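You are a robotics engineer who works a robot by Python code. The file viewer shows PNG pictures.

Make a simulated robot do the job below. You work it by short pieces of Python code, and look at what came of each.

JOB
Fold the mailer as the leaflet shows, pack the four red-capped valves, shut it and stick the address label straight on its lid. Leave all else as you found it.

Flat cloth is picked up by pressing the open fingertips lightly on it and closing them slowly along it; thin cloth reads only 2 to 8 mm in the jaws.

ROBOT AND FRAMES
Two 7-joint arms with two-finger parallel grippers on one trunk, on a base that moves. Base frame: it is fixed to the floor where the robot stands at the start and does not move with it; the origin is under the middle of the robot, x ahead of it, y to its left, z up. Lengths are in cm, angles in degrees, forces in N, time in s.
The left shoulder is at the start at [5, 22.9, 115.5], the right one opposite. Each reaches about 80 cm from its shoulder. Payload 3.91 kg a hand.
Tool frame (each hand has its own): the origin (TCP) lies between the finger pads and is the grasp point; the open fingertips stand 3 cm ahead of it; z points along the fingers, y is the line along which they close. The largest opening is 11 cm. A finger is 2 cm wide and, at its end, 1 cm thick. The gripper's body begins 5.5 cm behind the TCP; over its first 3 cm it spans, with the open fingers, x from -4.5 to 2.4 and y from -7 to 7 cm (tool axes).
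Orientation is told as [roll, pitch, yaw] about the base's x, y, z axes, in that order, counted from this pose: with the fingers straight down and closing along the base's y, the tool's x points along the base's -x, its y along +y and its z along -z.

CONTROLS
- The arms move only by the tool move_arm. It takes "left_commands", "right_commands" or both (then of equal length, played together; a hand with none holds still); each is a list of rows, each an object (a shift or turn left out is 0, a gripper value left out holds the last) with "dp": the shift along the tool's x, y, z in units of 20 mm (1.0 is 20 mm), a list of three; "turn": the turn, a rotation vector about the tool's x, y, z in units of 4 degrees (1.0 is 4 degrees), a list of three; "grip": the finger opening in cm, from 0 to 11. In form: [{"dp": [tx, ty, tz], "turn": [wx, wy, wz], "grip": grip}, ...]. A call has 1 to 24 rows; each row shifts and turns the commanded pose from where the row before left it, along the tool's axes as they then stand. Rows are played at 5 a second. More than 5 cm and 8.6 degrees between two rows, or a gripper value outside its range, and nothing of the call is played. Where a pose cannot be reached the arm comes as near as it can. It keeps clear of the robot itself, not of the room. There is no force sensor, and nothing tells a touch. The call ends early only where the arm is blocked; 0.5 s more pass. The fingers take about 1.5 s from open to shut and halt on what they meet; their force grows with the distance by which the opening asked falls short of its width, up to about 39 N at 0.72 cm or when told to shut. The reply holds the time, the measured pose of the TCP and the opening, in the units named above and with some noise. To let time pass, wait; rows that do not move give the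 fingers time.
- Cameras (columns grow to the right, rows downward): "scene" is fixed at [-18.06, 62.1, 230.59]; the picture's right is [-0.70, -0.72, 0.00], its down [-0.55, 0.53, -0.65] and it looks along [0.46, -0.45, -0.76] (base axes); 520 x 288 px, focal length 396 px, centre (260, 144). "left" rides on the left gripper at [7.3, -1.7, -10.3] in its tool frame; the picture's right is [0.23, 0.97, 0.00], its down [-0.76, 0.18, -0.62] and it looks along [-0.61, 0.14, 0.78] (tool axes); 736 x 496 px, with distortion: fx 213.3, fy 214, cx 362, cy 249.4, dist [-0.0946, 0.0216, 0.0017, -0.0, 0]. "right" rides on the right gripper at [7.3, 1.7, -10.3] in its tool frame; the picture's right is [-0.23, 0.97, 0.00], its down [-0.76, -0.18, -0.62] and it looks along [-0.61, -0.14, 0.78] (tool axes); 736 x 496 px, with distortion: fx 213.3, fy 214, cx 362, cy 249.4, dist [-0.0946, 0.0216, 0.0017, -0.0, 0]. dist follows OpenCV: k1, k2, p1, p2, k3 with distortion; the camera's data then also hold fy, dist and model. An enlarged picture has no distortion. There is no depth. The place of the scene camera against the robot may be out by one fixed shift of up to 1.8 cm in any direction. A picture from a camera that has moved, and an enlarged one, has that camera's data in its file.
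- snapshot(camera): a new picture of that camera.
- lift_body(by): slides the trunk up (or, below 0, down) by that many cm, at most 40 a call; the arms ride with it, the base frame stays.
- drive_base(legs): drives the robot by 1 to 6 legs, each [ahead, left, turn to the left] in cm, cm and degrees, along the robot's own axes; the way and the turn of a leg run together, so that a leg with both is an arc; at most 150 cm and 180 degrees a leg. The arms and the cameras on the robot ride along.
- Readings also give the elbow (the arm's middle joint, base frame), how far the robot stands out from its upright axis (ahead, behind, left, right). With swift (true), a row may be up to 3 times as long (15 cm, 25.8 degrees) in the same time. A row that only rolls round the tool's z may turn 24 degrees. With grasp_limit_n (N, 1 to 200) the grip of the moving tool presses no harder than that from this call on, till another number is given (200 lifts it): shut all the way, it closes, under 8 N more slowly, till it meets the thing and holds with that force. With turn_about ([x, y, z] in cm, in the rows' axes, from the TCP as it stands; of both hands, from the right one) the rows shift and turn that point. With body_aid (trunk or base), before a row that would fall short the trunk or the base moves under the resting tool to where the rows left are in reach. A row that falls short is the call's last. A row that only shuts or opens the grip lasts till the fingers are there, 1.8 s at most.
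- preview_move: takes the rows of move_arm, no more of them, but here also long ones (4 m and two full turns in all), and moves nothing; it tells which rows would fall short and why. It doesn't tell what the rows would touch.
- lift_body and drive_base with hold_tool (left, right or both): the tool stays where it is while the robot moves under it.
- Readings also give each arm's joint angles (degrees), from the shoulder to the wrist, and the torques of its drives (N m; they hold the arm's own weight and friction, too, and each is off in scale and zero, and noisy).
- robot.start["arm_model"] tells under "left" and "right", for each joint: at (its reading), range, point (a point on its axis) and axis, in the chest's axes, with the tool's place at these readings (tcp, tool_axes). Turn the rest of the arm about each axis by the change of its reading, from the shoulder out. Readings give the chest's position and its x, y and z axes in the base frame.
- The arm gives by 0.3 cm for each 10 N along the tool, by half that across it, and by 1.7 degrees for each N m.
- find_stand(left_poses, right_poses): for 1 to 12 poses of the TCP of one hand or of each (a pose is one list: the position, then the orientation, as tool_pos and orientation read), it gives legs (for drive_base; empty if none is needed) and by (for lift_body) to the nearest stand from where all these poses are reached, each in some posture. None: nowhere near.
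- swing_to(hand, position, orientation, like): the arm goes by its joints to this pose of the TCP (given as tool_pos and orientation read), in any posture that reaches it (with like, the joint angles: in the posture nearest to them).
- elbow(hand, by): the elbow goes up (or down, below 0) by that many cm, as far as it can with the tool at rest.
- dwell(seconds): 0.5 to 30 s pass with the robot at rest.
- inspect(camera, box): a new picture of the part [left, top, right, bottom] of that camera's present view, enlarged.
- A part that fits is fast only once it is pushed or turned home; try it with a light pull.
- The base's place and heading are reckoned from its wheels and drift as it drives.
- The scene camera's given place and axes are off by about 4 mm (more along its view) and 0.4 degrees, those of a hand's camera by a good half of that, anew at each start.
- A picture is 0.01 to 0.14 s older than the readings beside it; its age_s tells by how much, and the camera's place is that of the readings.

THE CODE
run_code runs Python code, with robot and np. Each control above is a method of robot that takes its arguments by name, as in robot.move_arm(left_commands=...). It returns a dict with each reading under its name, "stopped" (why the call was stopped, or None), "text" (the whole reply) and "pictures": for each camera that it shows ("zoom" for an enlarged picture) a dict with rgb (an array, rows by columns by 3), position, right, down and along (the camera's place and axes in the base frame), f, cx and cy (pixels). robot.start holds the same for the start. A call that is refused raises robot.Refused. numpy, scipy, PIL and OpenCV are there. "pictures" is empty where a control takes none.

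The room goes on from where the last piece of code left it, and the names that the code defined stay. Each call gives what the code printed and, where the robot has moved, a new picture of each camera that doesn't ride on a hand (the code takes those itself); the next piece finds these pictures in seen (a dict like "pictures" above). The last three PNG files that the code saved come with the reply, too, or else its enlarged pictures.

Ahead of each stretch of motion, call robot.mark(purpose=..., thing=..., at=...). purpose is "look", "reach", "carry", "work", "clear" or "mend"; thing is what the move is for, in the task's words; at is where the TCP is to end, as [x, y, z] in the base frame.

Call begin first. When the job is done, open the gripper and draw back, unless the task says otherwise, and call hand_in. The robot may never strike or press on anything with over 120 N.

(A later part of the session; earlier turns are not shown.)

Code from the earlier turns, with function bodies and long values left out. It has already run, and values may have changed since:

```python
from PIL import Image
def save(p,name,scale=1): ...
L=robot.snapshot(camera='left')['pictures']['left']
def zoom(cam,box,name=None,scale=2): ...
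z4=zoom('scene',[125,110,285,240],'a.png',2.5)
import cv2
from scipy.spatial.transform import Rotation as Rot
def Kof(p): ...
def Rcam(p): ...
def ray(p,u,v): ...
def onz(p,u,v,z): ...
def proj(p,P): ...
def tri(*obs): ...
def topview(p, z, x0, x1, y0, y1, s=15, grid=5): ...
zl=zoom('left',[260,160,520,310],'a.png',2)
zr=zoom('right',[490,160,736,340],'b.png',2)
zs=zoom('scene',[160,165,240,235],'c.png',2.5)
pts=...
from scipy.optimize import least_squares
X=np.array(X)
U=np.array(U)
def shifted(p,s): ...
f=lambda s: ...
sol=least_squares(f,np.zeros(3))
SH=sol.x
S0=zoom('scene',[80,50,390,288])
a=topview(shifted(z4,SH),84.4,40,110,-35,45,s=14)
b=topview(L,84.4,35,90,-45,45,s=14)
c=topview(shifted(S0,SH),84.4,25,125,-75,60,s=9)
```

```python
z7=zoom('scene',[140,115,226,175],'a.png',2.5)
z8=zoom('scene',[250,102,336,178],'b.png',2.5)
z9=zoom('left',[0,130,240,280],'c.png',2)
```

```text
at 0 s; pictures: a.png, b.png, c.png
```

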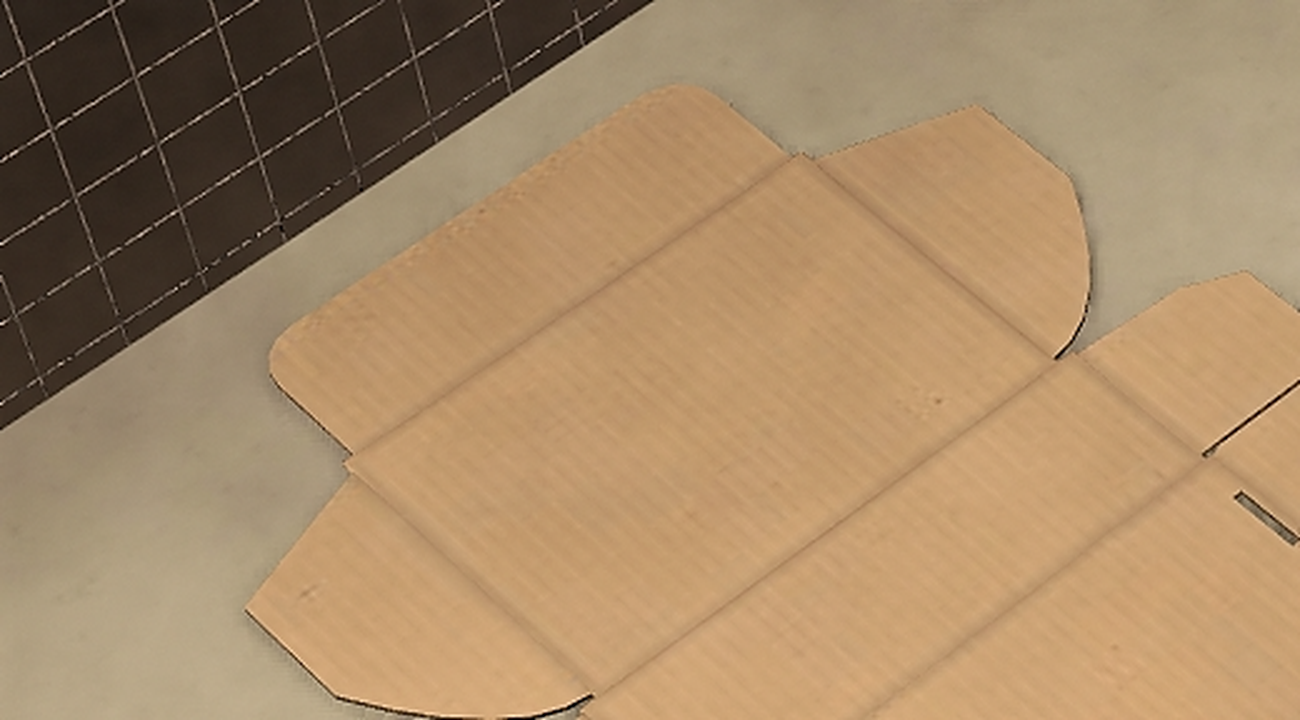

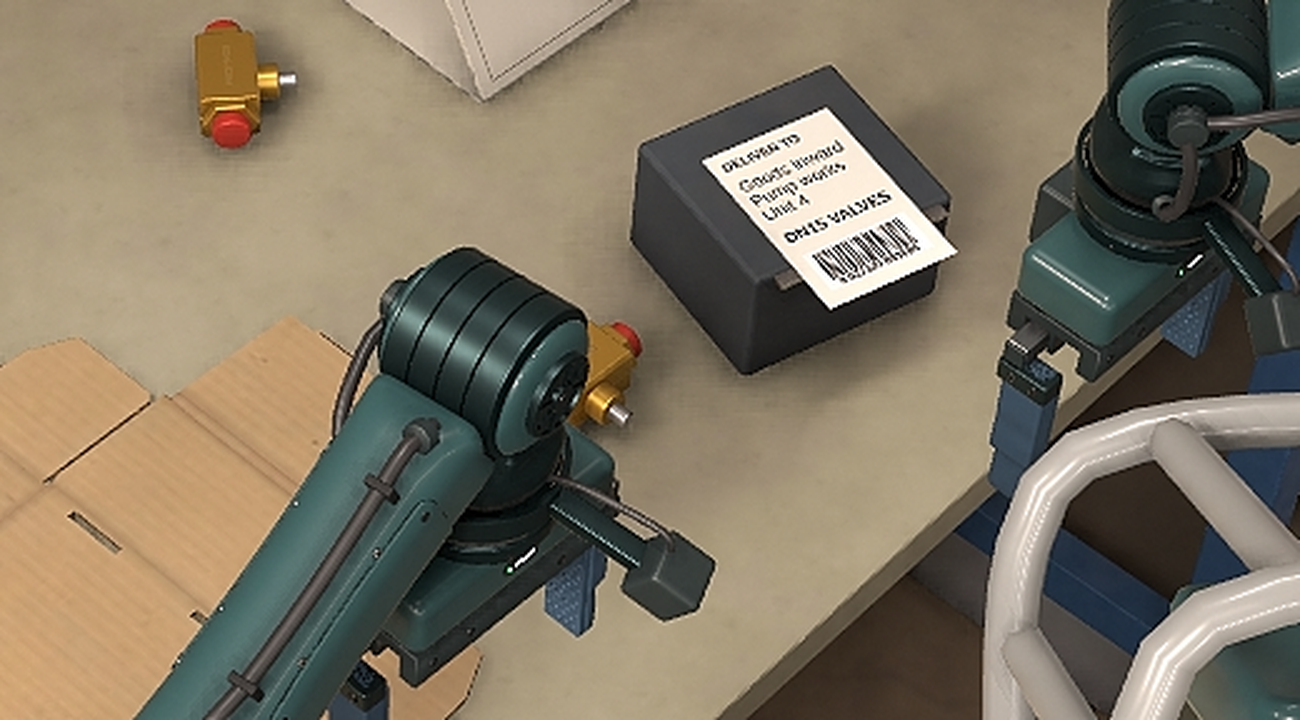

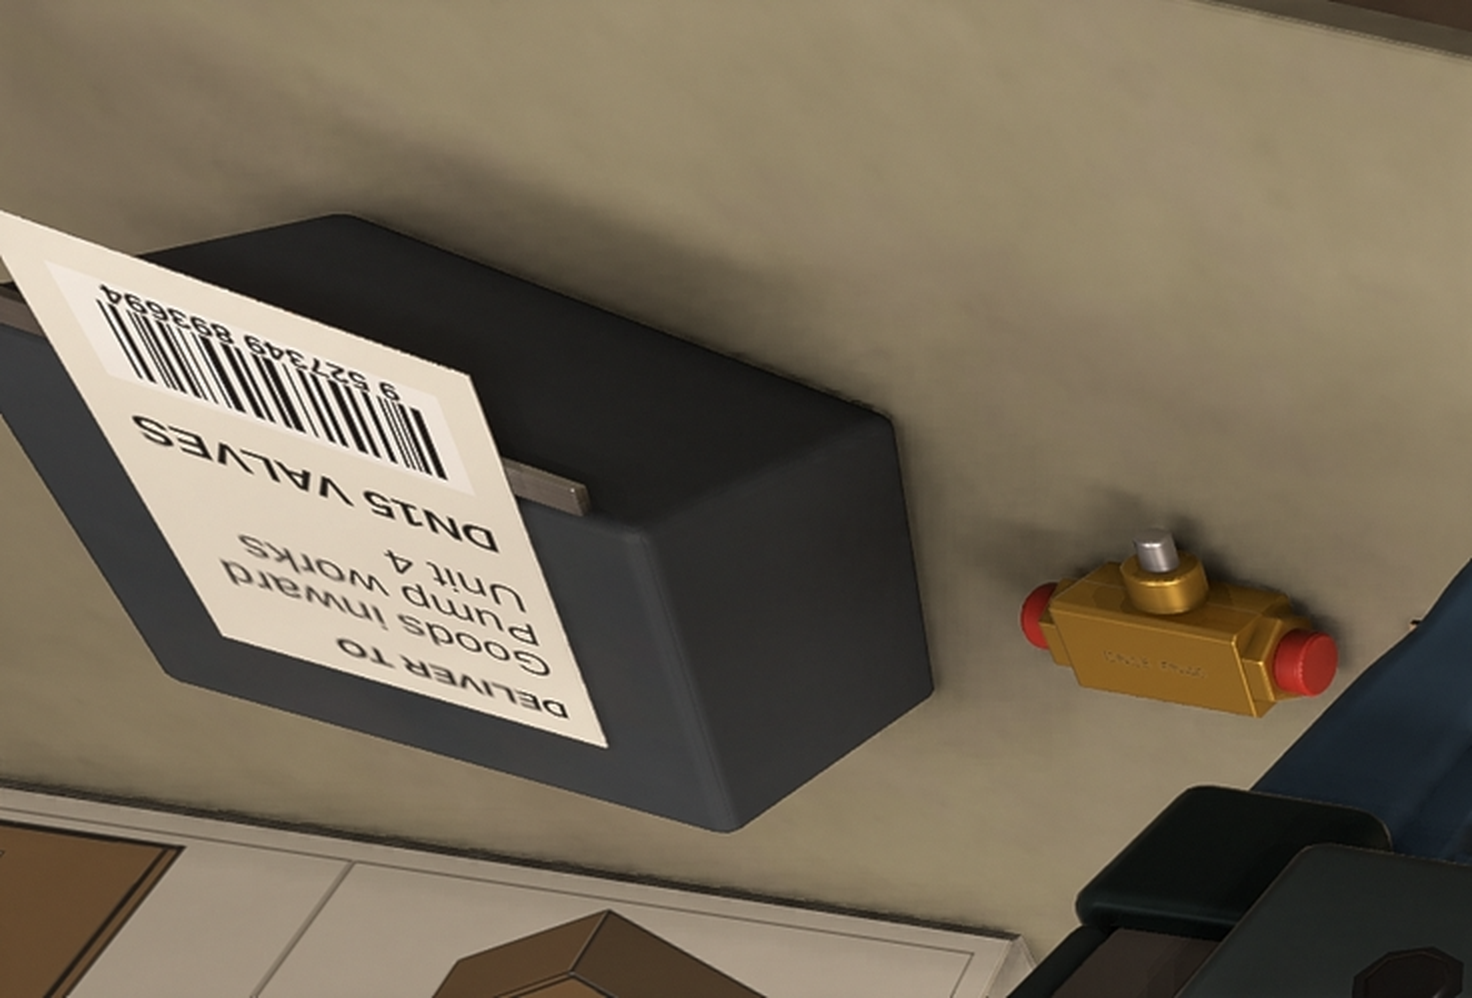

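```python
Image.fromarray(topview(shifted(z7,SH),84.4,74,110,-18,28,s=30)).save('a.png')
Image.fromarray(topview(shifted(zs,SH),84.4,48,86,5,40,s=30)).save('b.png')
Image.fromarray(topview(zl,84.4,46,72,-18,36,s=28)).save('c.png')
```

```text
at 0 s; pictures: a.png, b.png, c.png
```

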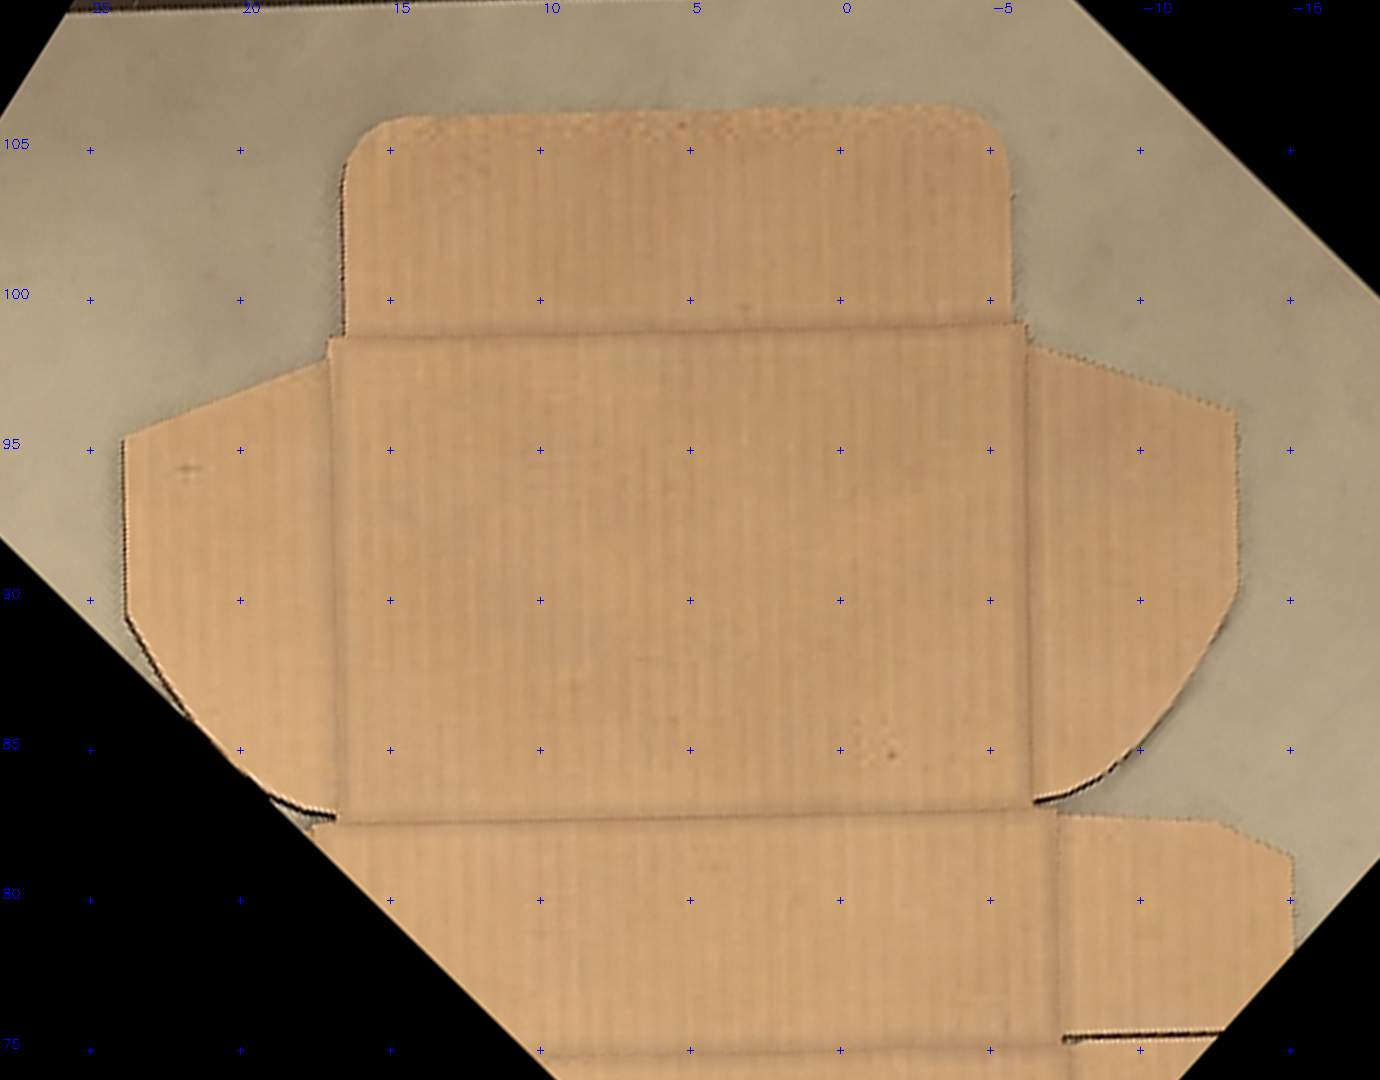

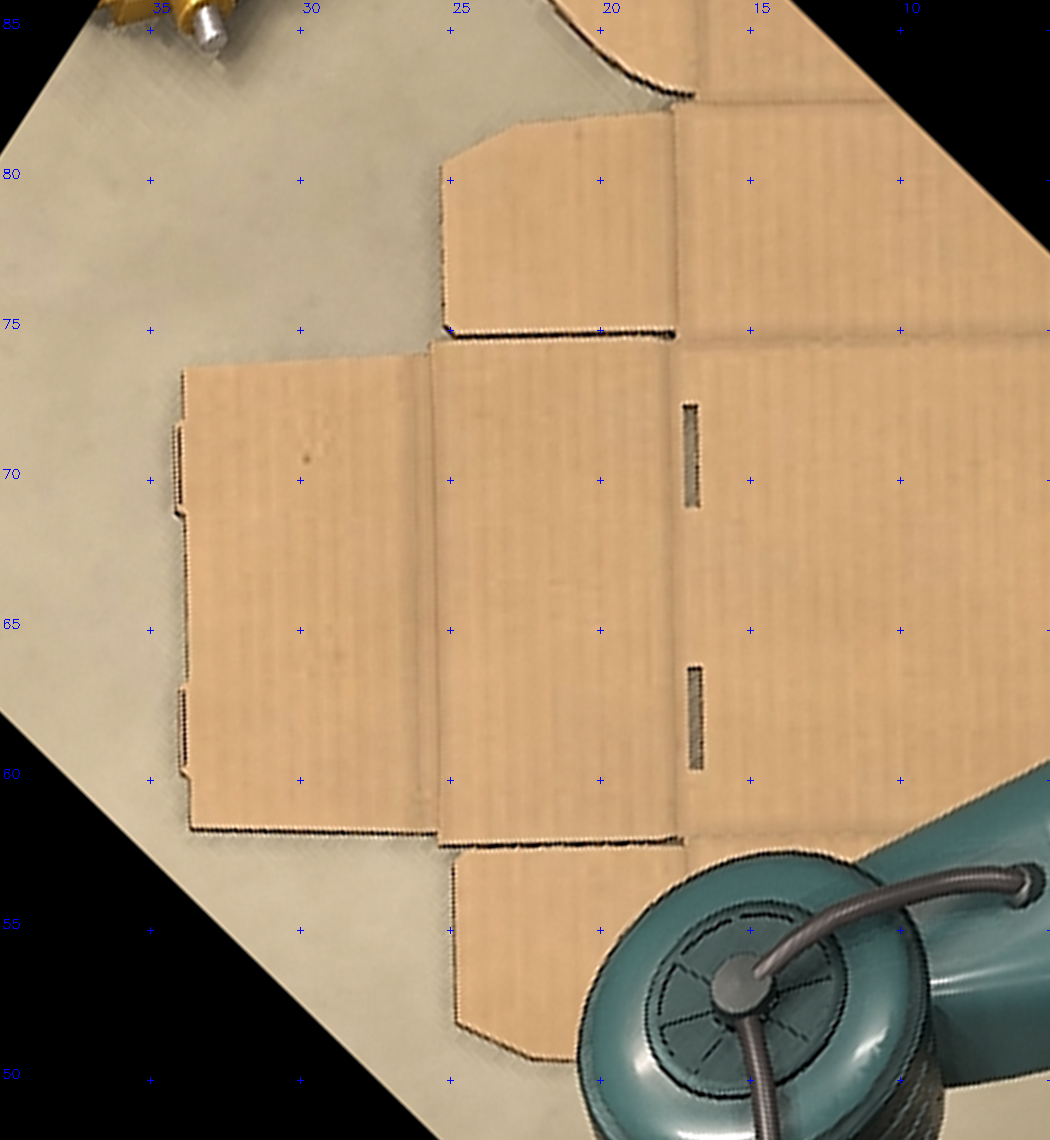

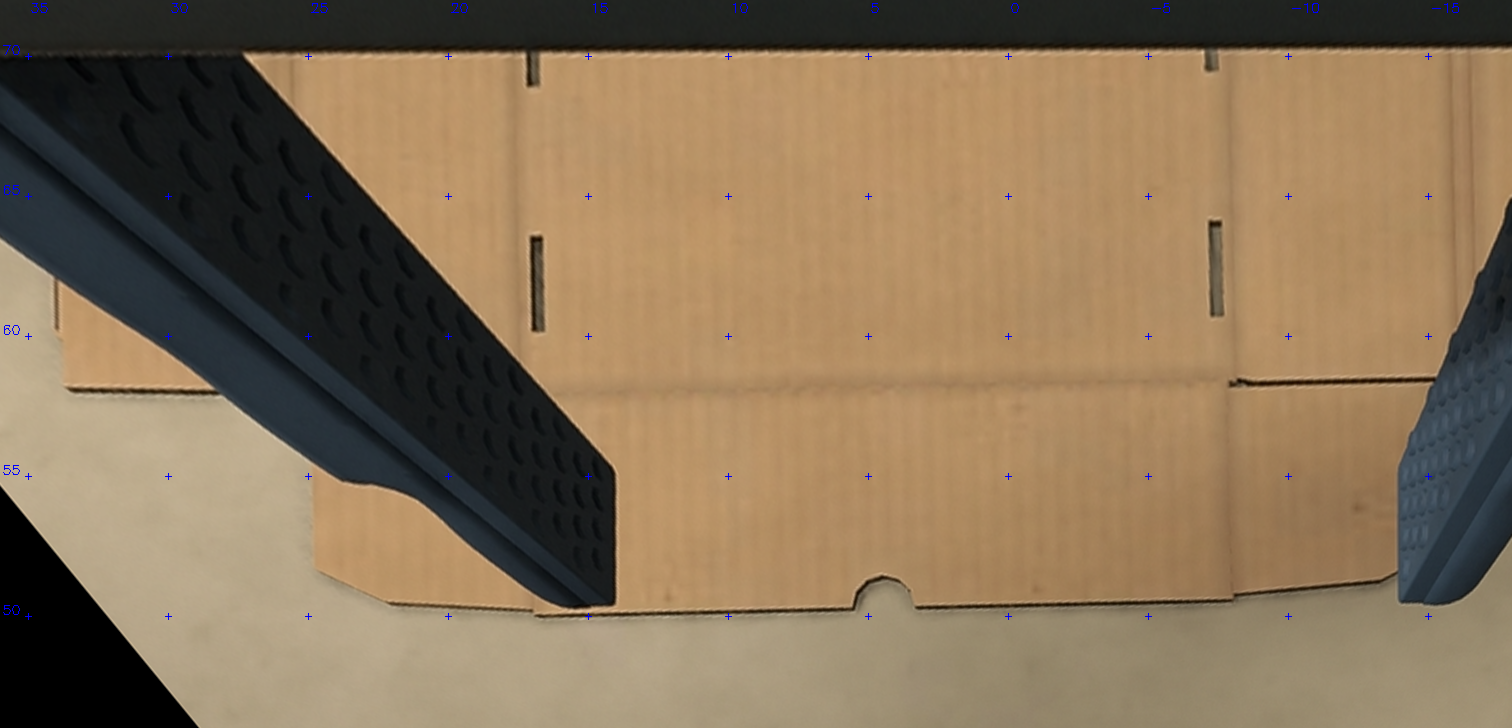

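```python
za=zoom('scene',[250,120,470,288],'a.png',2.5)
zb=zoom('left',[280,0,560,120],'b.png',1.5)
for nm,l,rr in [('far valve',None,[[104,-21,88,0,-35,0]]),('far valve steep',None,[[104,-21,88,0,-15,0]]),('work',[[68,12,87.5,0,0,0],[68,38,87.5,0,0,0]],[[49,0,87.5,0,0,0],[92,-14,87.5,0,0,0]])]:
    try:
        kw={}
        if l: kw['left_poses']=l
        if rr: kw['right_poses']=rr
        r=robot.find_stand(**kw); print(nm,r['text'])
    except Exception as e: print(nm,e)
```

```text
far valve legs: [[22.5, -15.0, 0.0], [0.0, 0.0, 60.0]]
by: -20.0
far valve steep legs: [[22.5, -15.0, 0.0], [0.0, 0.0, 60.0]]
by: -20.0
work legs: [[22.5, -7.5, 0.0], [0.0, 0.0, 30.0]]
by: -10.0
at 0 s; pictures: scene, a.png, b.png
```

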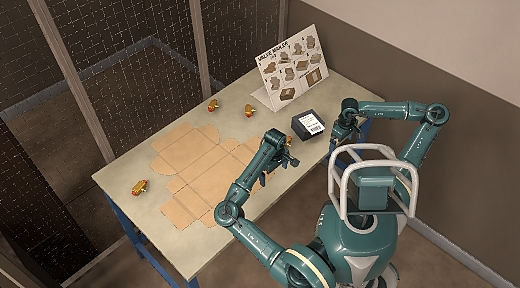

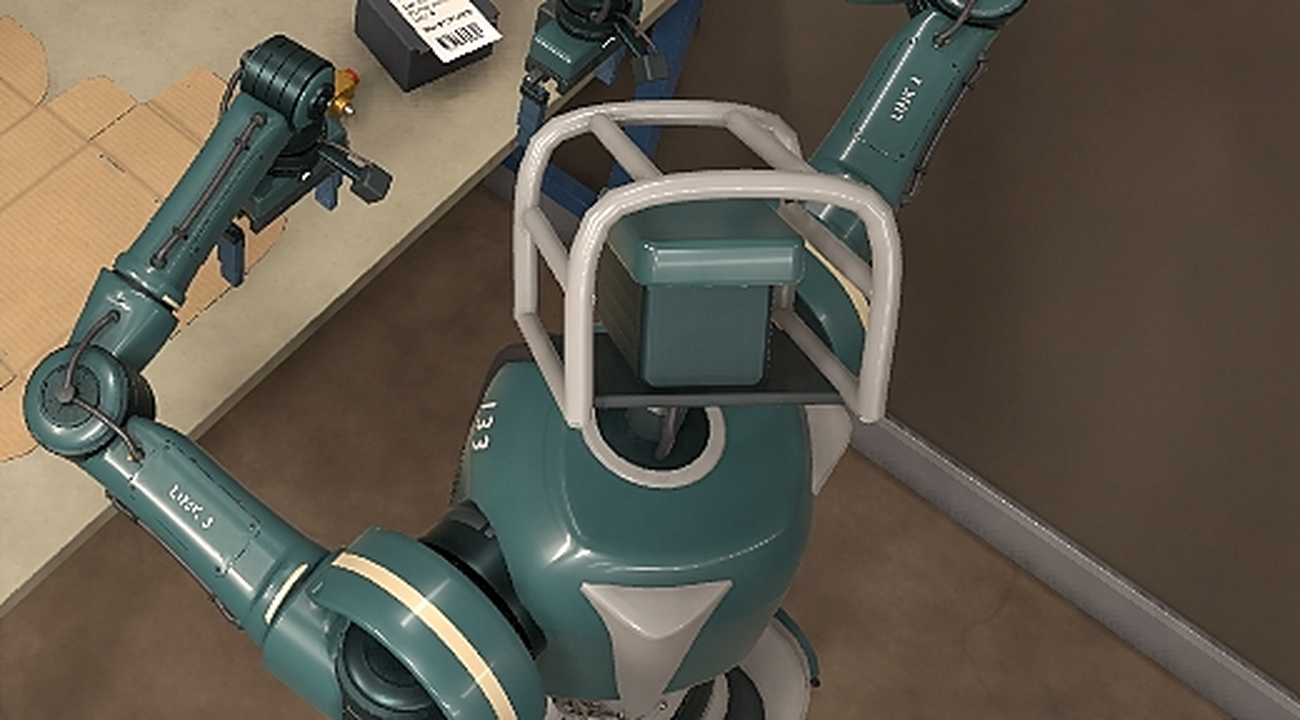

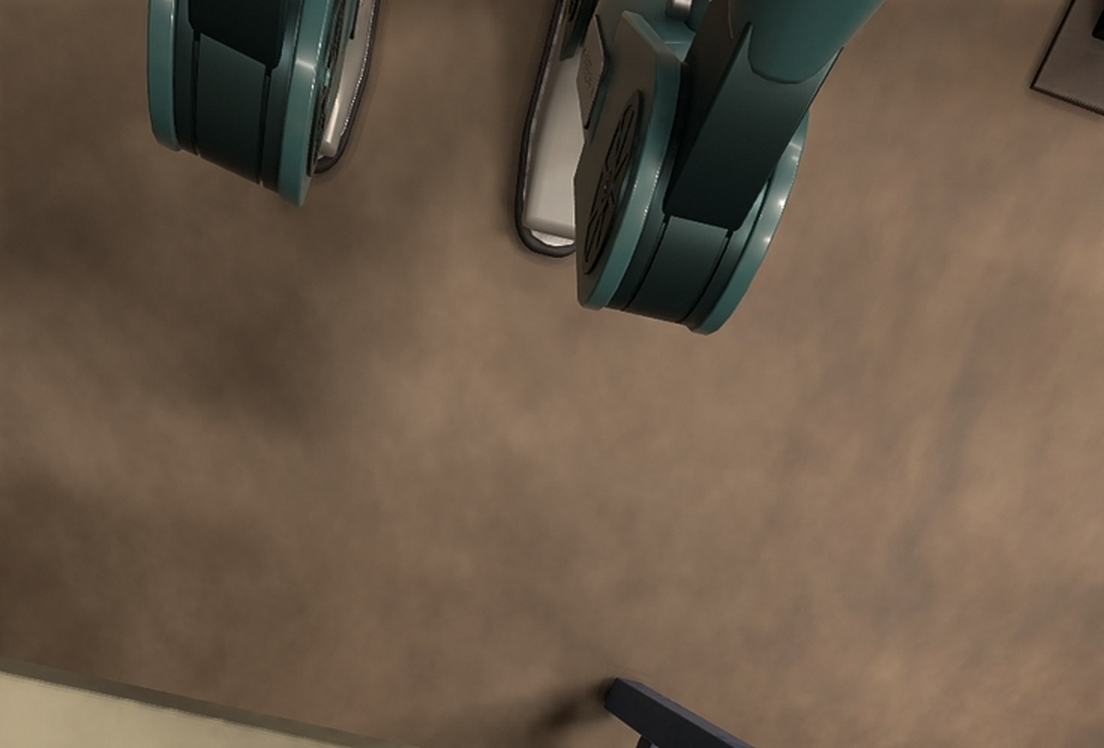

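```python
R0=np.diag([-1.,1,-1])
def rv(axis,deg): 
    a=np.array(axis,float); return Rot.from_rotvec(a/np.linalg.norm(a)*np.radians(deg)).as_matrix()
def Rx(d):return rv([1,0,0],d)
def Ry(d):return rv([0,1,0],d)
def Rz(d):return rv([0,0,1],d)
def ori(r,p,y): return Rz(y)@Ry(p)@Rx(r)@R0
def rpy(R): return Rot.from_matrix(R@R0.T).as_euler('xyz',degrees=True)
AM=robot.start['arm_model']
def fk(hand,q,chest=np.zeros(3),CR=np.eye(3)):
    m=AM[hand]; R=np.eye(3); t=np.zeros(3); P=[];A=[]
    for i in range(7):
        p=R@np.array(m['point'][i])+t; a=R@np.array(m['axis'][i]); a/=np.linalg.norm(a); P.append(p);A.append(a)
        Q=rv(a,q[i]-m['at'][i]); t=Q@(t-p)+p; R=Q@R
    T=R@np.array(m['tool_axes']).T
    return CR@(R@np.array(m['tcp'])+t)+chest, CR@T, np.array(P)@CR.T+chest, np.array(A)@CR.T
def ik(hand,p,R,q0,chest,CR=np.eye(3),w=0.002):
    rg=np.array(AM[hand]['range']); q0=np.clip(q0,rg[:,0]+2.1,rg[:,1]-2.1)
    def f(q):
        a,T,_,_=fk(hand,q,chest,CR); return np.r_[a-p,Rot.from_matrix(T@R.T).as_rotvec()*30,(q-q0)*w]
    s=least_squares(f,q0,bounds=(rg[:,0]+2,rg[:,1]-2),max_nfev=60); return s.x,np.linalg.norm(s.fun[:6])
# ---------- mailer model (box frame: u ahead, v left, w up from the top of the base)
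HU,HV,HW=8.3,12.75,7.95
def T4(R=np.eye(3),t=(0,0,0)):
    T=np.eye(4);T[:3,:3]=R;T[:3,3]=t;return T
def hinge(pt,ax,deg):
    R=rv(ax,deg);pt=np.array(pt,float);return T4(R,pt-R@pt)
def mir(poly,s): return [(a,b*s) for a,b in poly]
LU=HU+8.0; TU=LU+16.1
def panels(A):
    g=lambda k:A.get(k,0.)
    Tf=hinge((-HU,0,0),(0,1,0),g('front')); Tb=hinge((HU,0,0),(0,-1,0),g('back'))
    Tl=Tb@hinge((LU,0,0),(0,-1,0),g('lid')); Tt=Tl@hinge((TU,0,0),(0,-1,0),g('tuck'))
    P={'base':(np.eye(4),[(-HU,-HV),(HU,-HV),(HU,HV),(-HU,HV)]),
       'front':(Tf,[(-HU,-12.45),(-HU,12.45),(-16.2,12.45),(-16.2,1.1),(-15.1,0),(-16.2,-1.1),(-16.2,-12.45)]),
       'back':(Tb,[(HU,-12.45),(LU,-12.45),(LU,12.45),(HU,12.45)]),
       'lid':(Tl,[(LU,-11.6),(TU,-11.6),(TU,11.6),(LU,11.6)]),
       'tuck':(Tt,[(TU,-11.15),(TU+5.4,-11.05),(TU+6.7,-10.5),(TU+7.3,-9.1),(TU+7.3,9.1),(TU+6.7,10.5),(TU+5.4,11.05),(TU,11.15)])}
    for n,s in (('L',1),('R',-1)):
        P['fe'+n]=(Tf@hinge((0,12.45*s,0),(s,0,0),g('fe'+n)),mir([(-8.5,12.45),(-8.5,20.2),(-14.3,20.2),(-15.5,17.7),(-16.0,12.45)],s))
        P['be'+n]=(Tb@hinge((0,12.45*s,0),(s,0,0),g('be'+n)),mir([(8.5,12.45),(8.5,20.2),(14.3,20.2),(15.5,17.7),(16.0,12.45)],s))
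        P['dust'+n]=(Tl@hinge((0,11.6*s,0),(s,0,0),g('dust'+n)),mir([(16.5,11.6),(17.2,13.6),(19.0,15.5),(23.4,18.5),(29.2,18.5),(31.7,11.6)],s))
        Ts=hinge((0,HV*s,0),(s,0,0),g('side'+n)); Tr=Ts@hinge((0,20.7*s,0),(s,0,0),g('roll'+n)/2); Ti=Tr@hinge((0,21.35*s,0),(s,0,0),g('roll'+n)/2)
        P['side'+n]=(Ts,mir([(-HU,HV),(HU,HV),(HU,20.7),(-HU,20.7)],s))
        P['in'+n]=(Ti,mir([(-7.95,21.35),(7.95,21.35),(7.6,28.95),(5.9,28.95),(5.8,29.25),(2.9,29.25),(2.8,28.95),(-2.8,28.95),(-2.9,29.25),(-5.8,29.25),(-5.9,28.95),(-7.6,28.95)],s))
        for j,(a,b) in enumerate(((2.65,6.05),(-6.05,-2.65))):
            P['slot%s%d'%(n,j)]=(np.eye(4),mir([(a,11.88),(b,11.88),(b,12.35),(a,12.35)],s))
    return P
ST=dict(x=66.55,y=4.8,z=84.4,yaw=1.2)
def TB(S=None):
    S=S or ST; return T4(Rz(S['yaw']),(S['x'],S['y'],S['z']))
def bw(u,v,w=0,S=None): return (TB(S)@np.array([u,v,w,1.]))[:3]
def wb(p,S=None): return (np.linalg.inv(TB(S))@np.r_[p,1.])[:3]
def ppt(name,a,b,S=None,c=0):
    S=S or ST; return (TB(S)@panels(S)[name][0]@np.array([a,b,c,1.]))[:3]
def polys(S=None):
    S=S or ST; B=TB(S); return {k:(np.array([[a,b,0,1] for a,b in pl])@(B@T).T)[:,:3] for k,(T,pl) in panels(S).items()}
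def boxedges(lo,hi):
    c=[np.array([x,y,z],float) for x in (lo[0],hi[0]) for y in (lo[1],hi[1]) for z in (lo[2],hi[2])]
    return [(c[i],c[j]) for i in range(8) for j in range(i+1,8) if bin(i^j).count('1')==1]
def gboxes(hand,g):
    s=-1 if hand=='left' else 1; h=g/2
    return {'f1':((-1,h,-0.5),(1,h+1,3)),'f2':((-1,-h-1,-0.5),(1,-h,3)),'f1b':((-1.1,h,-5.5),(1.1,h+1.5,-0.5)),'f2b':((-1.1,-h-1.5,-5.5),(1.1,-h,-0.5)),
     'body':((-4.5,-7,-12.5),(2.4,7,-5.5)),'wrist':((-4.2,-4.2,-23),(4.2,4.2,-12.5)),'cam':((6.3,s*1.7-2,-13.8),(10.5,s*1.7+2,-9.3)),'stalk':((3,s*1.7-.8,-14.5),(7,s*1.7+.8,-11.5))}
def drawseg(im,p,a,b,col,sc):
    P=np.linspace(a,b,12); c=(P-np.array(p['position']))@Rcam(p).T
    ok=(c[:,2]>0.5)&(np.hypot(c[:,0],c[:,1])<2.3*c[:,2])
    uv=(proj(p,P)+PXO)*sc-0.5
    for i in range(11):
        if ok[i] and ok[i+1] and np.abs(uv[i:i+2]).max()<8000: cv2.line(im,tuple((uv[i]*8).astype(int).tolist()),tuple((uv[i+1]*8).astype(int).tolist()),col,1,cv2.LINE_AA,3)
PXO=0.0
def overlay(p,name,sc=2,S=None,hands=(),box=True,pts=()):
    im=cv2.resize(p['rgb'],None,fx=sc,fy=sc,interpolation=cv2.INTER_CUBIC)
    if box:
        for k,P in polys(S).items():
            for i in range(len(P)): drawseg(im,p,P[i],P[(i+1)%len(P)],(0,255,0),sc)
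    for hand,pos,R,g in hands:
        for lo,hi in gboxes(hand,g).values():
            for a,b in boxedges(lo,hi): drawseg(im,p,pos+R@a,pos+R@b,(255,255,0),sc)
    for q in pts:
        uv=proj(p,q)[0]*sc; cv2.drawMarker(im,(int(uv[0]),int(uv[1])),(255,0,255),cv2.MARKER_CROSS,12,1)
    Image.fromarray(im).save(name)
def hp(r,h): return (h,np.array(r[h+'_tool_pos']),ori(*r[h+'_orientation']),r[h+'_finger_gap'])
s0=robot.start
overlay(shifted(z8,SH),'a.png',2.5,hands=[hp(s0,'left'),hp(s0,'right')])
overlay(shifted(z4,SH),'b.png',2.5)
overlay(zl,'c.png',2,hands=[hp(s0,'left')])
```

```text
at 0 s; pictures: a.png, b.png, c.png
```

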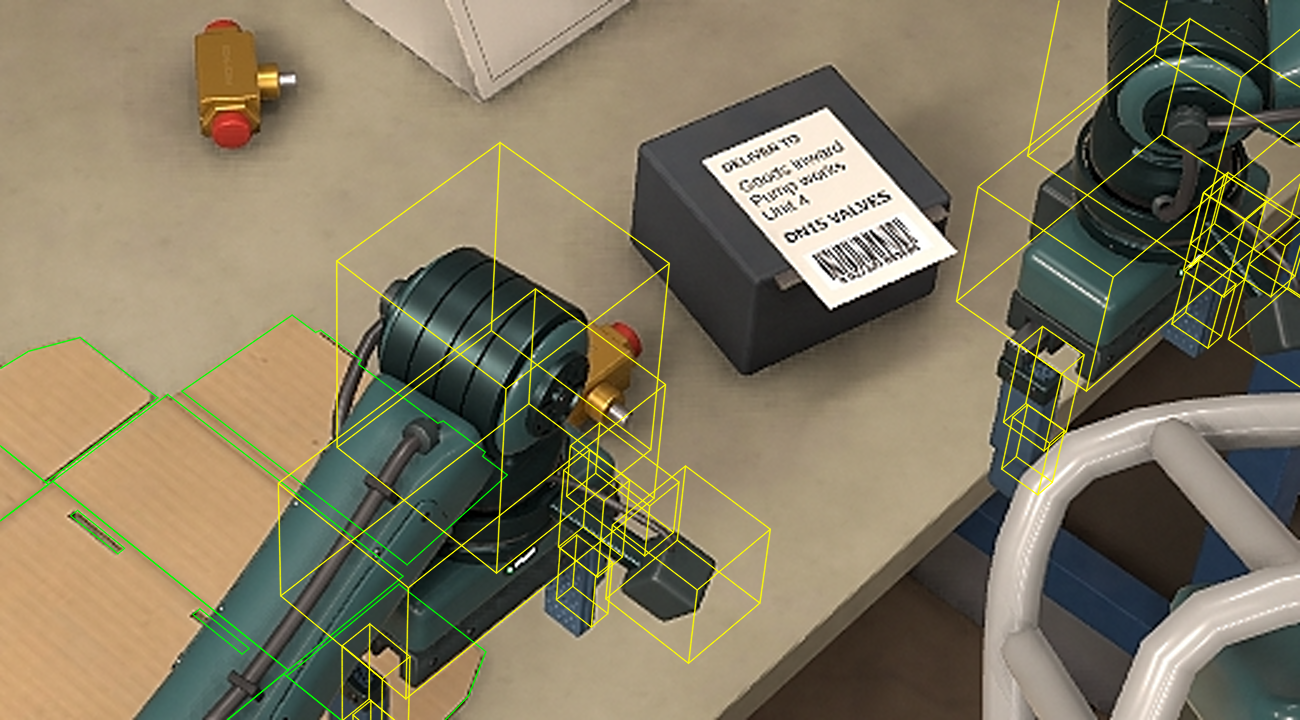

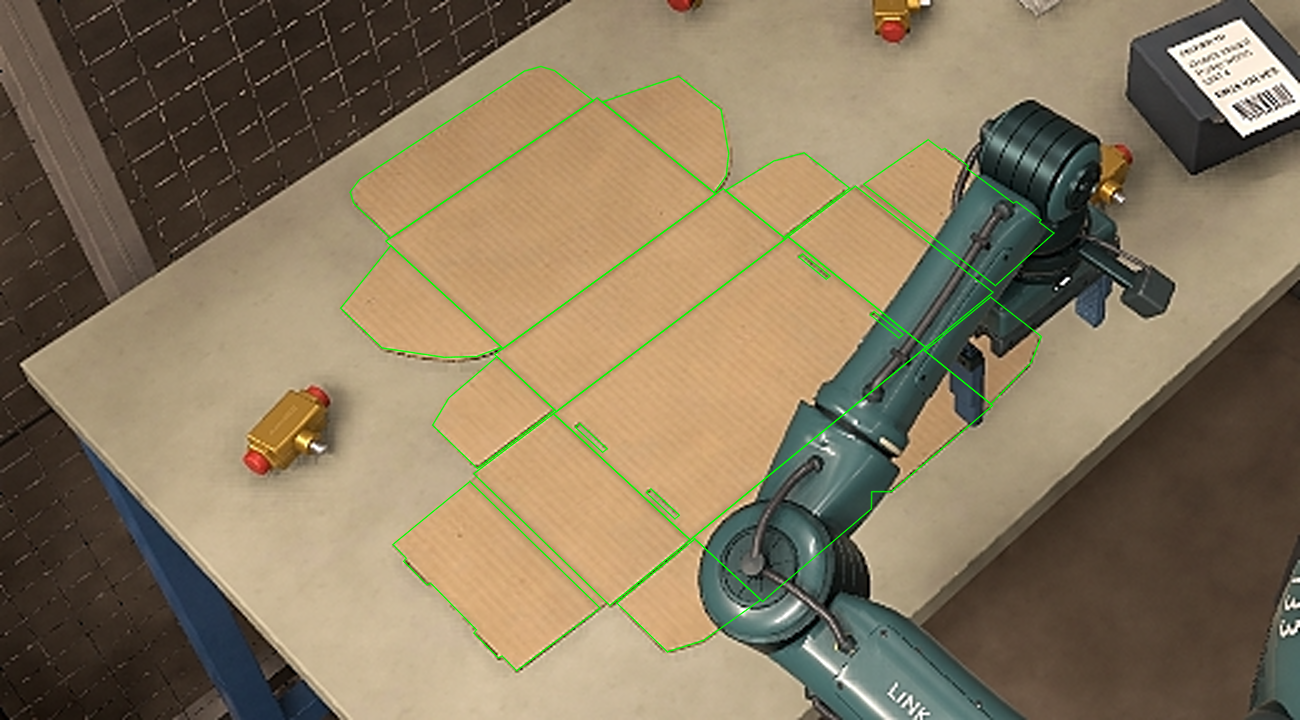

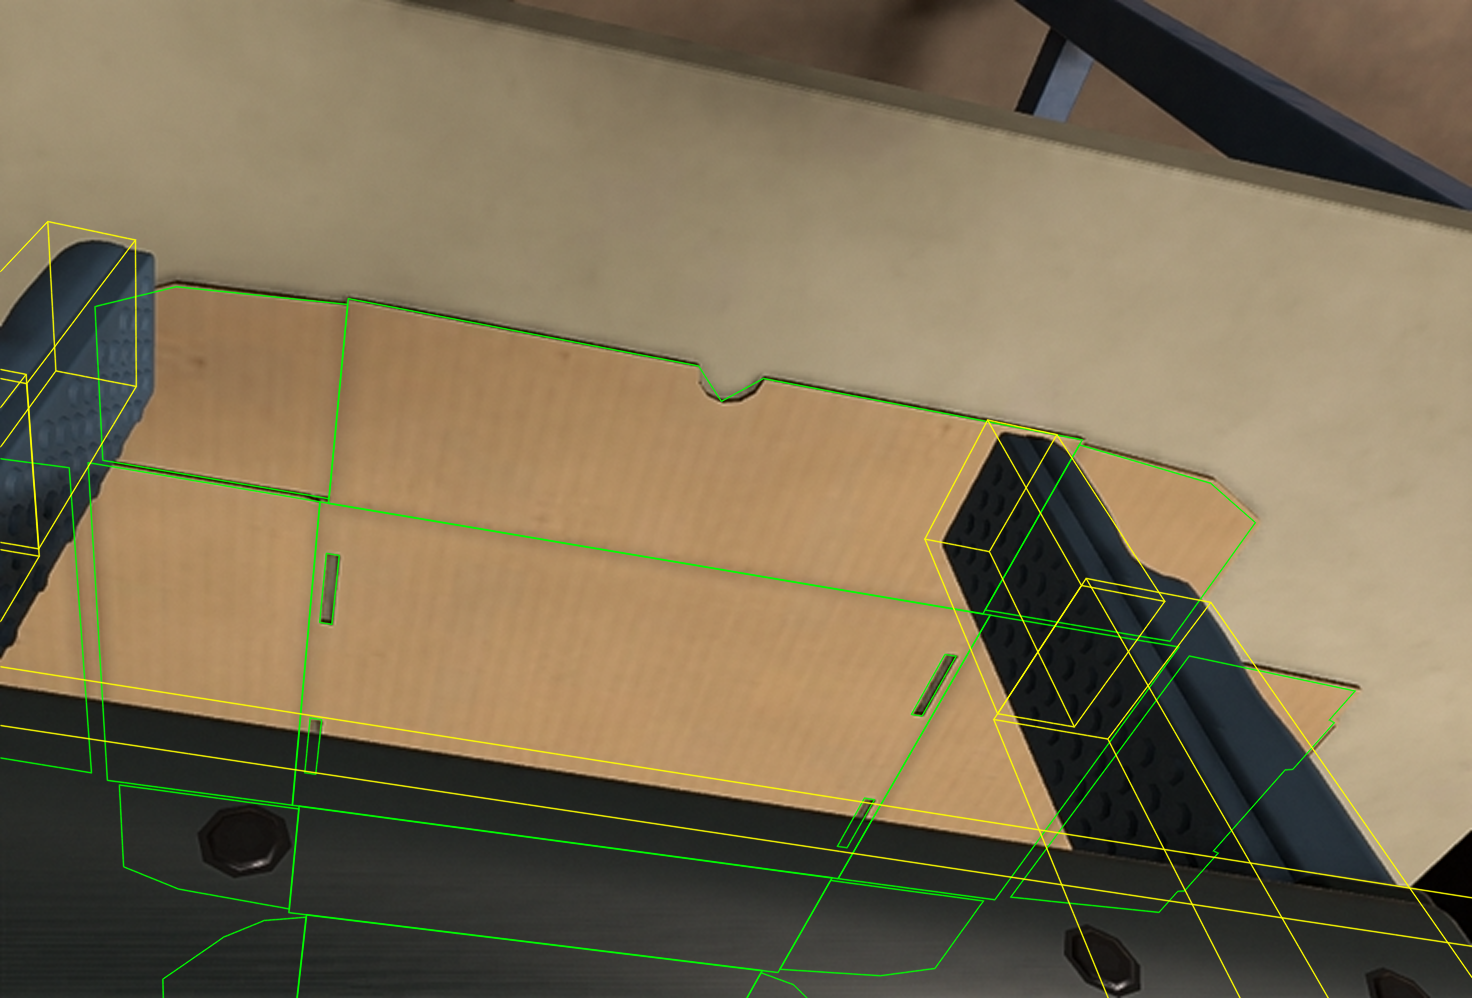

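```python
f1=zoom('left',[235,175,315,255],'a.png',1.6)
f2=zoom('left',[410,205,490,285],'b.png',1.6)
f3=zoom('right',[655,222,736,290],'c.png',1.6)
```

```text
at 0 s; pictures: a.png, b.png, c.png
```

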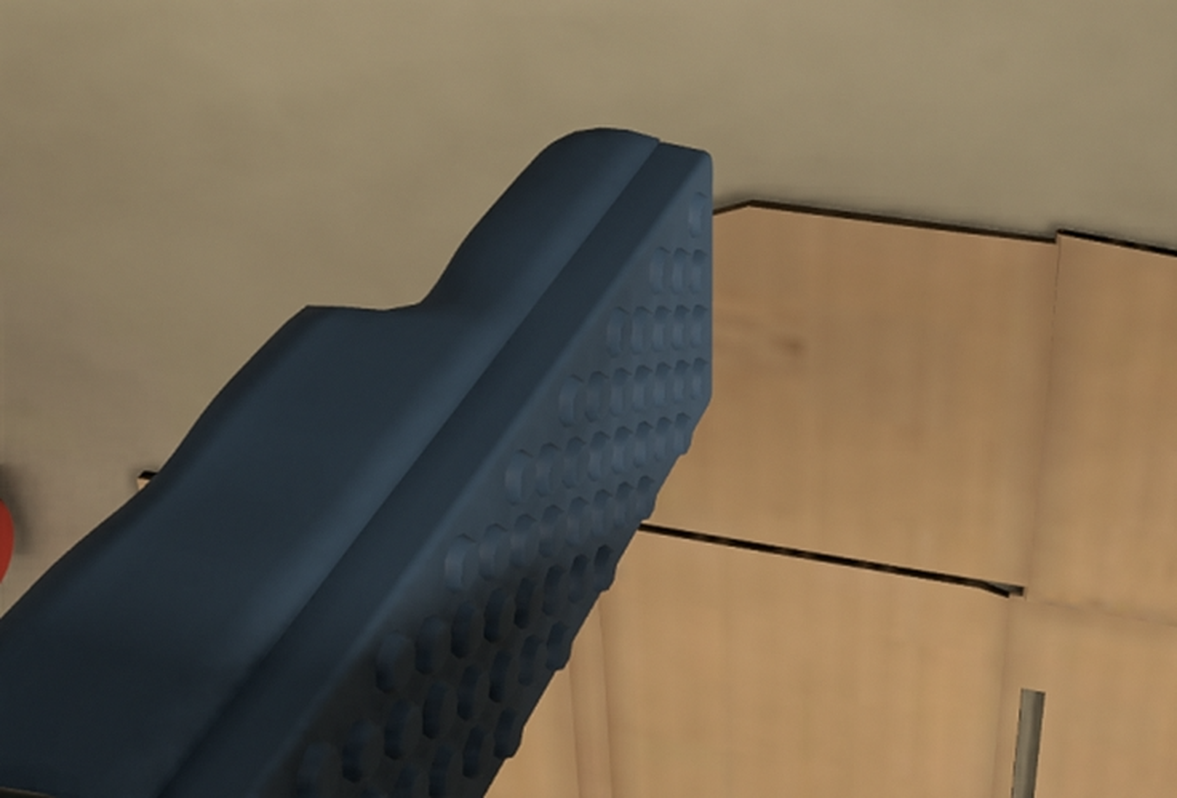

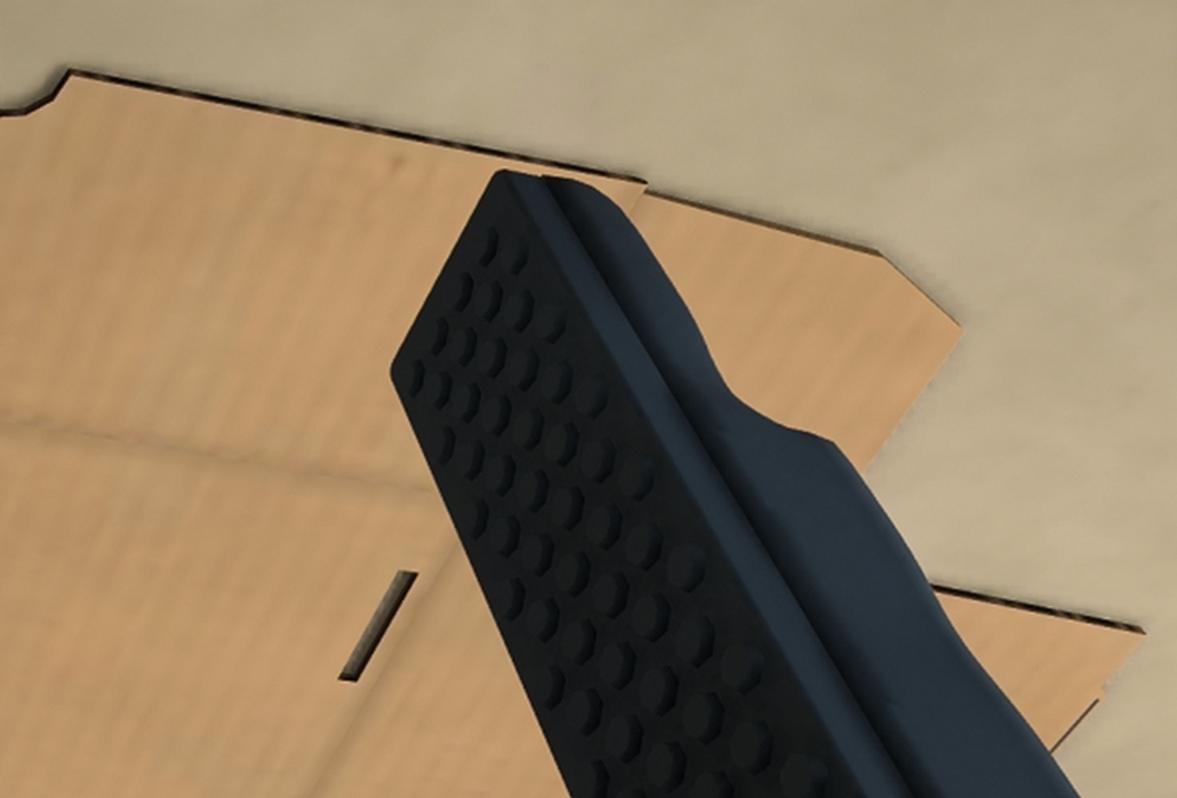

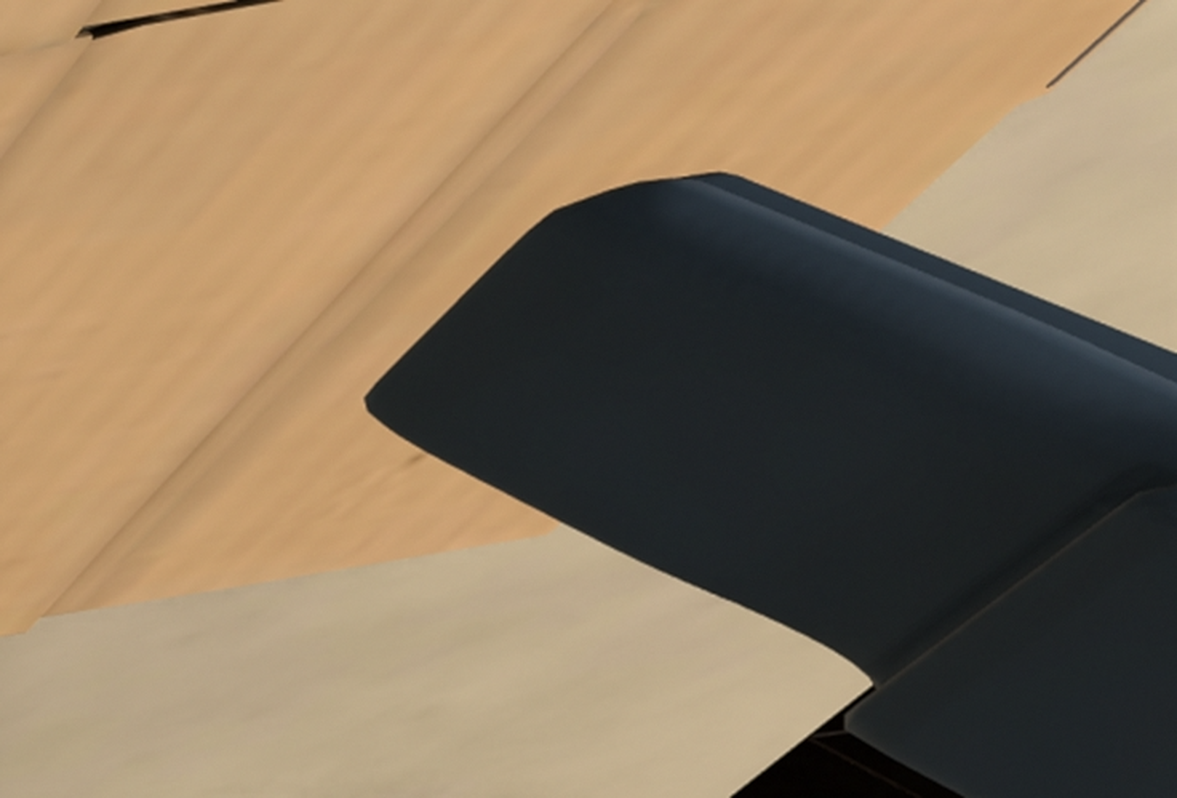

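```python
CMD={}; LAST={}
def sync(r,hands=('left','right')):
    for h in hands: CMD[h]=[np.array(r[h+'_tool_pos'],float),ori(*r[h+'_orientation']),CMD[h][2] if h in CMD else 11.0]
def show(r):
    LAST.clear();LAST.update(r)
    print('t',r['t'],'stopped',r['stopped'],'chest',r['chest position'],'base',r['robot x, y, heading'])
    for h in ('left','right'):
        p=np.array(r[h+'_tool_pos']);R=ori(*r[h+'_orientation'])
        print(h,p,r[h+'_orientation'],'gap',r[h+'_finger_gap'],'| err',(p-CMD[h][0]).round(2),Rot.from_matrix(R@CMD[h][1].T).as_rotvec(degrees=True).round(1),'| q',r[h+'_joint angles'],'elb',r[h+'_elbow'])
robot.mark(purpose='reach',thing='mailer',at=[60.5,1.5,107.7])
r=robot.drive_base(legs=[[19,4.5,1.2]]); sync(r); show(r); print(r['text'])
L=robot.snapshot(camera='left')['pictures']['left']; R_=robot.snapshot(camera='right')['pictures']['right']
overlay(L,'a.png',2); overlay(R_,'b.png',2)
```

```text
t 1.9 stopped None chest [18.48, 4.66, 115.43] base [18.1, 5.03, 1.5]
left [ 60.11   2.53 107.73] [0.0, 0.0, 1.3] gap 10.95 | err [0. 0. 0.] [0. 0. 0.] | q [86.9, 5.1, -65.6, 89.2, 86.2, -114.1, 82.6] elb [53.88, 29.33, 114.58]
right [ 52.77 -29.03 106.79] [-0.1, 0.0, 1.2] gap 11.0 | err [0. 0. 0.] [0. 0. 0.] | q [-8.7, 111.5, 19.0, 123.6, -67.1, 86.0, -142.0] elb [28.49, -46.49, 127.08]
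t: 1.9
left_tool_pos: [60.11, 2.53, 107.73]
left_orientation: [0.0, 0.0, 1.3]
left_finger_gap: 10.95
left_joint angles: [86.9, 5.1, -65.6, 89.2, 86.2, -114.1, 82.6]
left_joint torques: [13.7, -0.62, 5.94, 0.02, 0.07, 0.05, -0.02]
left_elbow: [53.88, 29.33, 114.58]
right_tool_pos: [52.77, -29.03, 106.79]
right_orientation: [-0.1, 0.0, 1.2]
right_finger_gap: 11.0
right_joint angles: [-8.7, 111.5, 19.0, 123.6, -67.1, 86.0, -142.0]
right_joint torques: [5.0, 8.61, 5.44, -2.39, 0.04, -0.02, -0.09]
right_elbow: [28.49, -46.49, 127.08]
trunk travel left (down, up): [-37.5, 12.8]
robot x, y, heading: [18.1, 5.03, 1.5]
stands out: [46.1, 29.5, 30.0, 58.8]
chest position: [18.48, 4.66, 115.43]
chest axes: [[0.9998, 0.0222, -0.0003], [-0.0222, 0.9998, -0.0002], [0.0003, 0.0002, 1.0]]
at 2 s; pictures: scene, a.png, b.png
```

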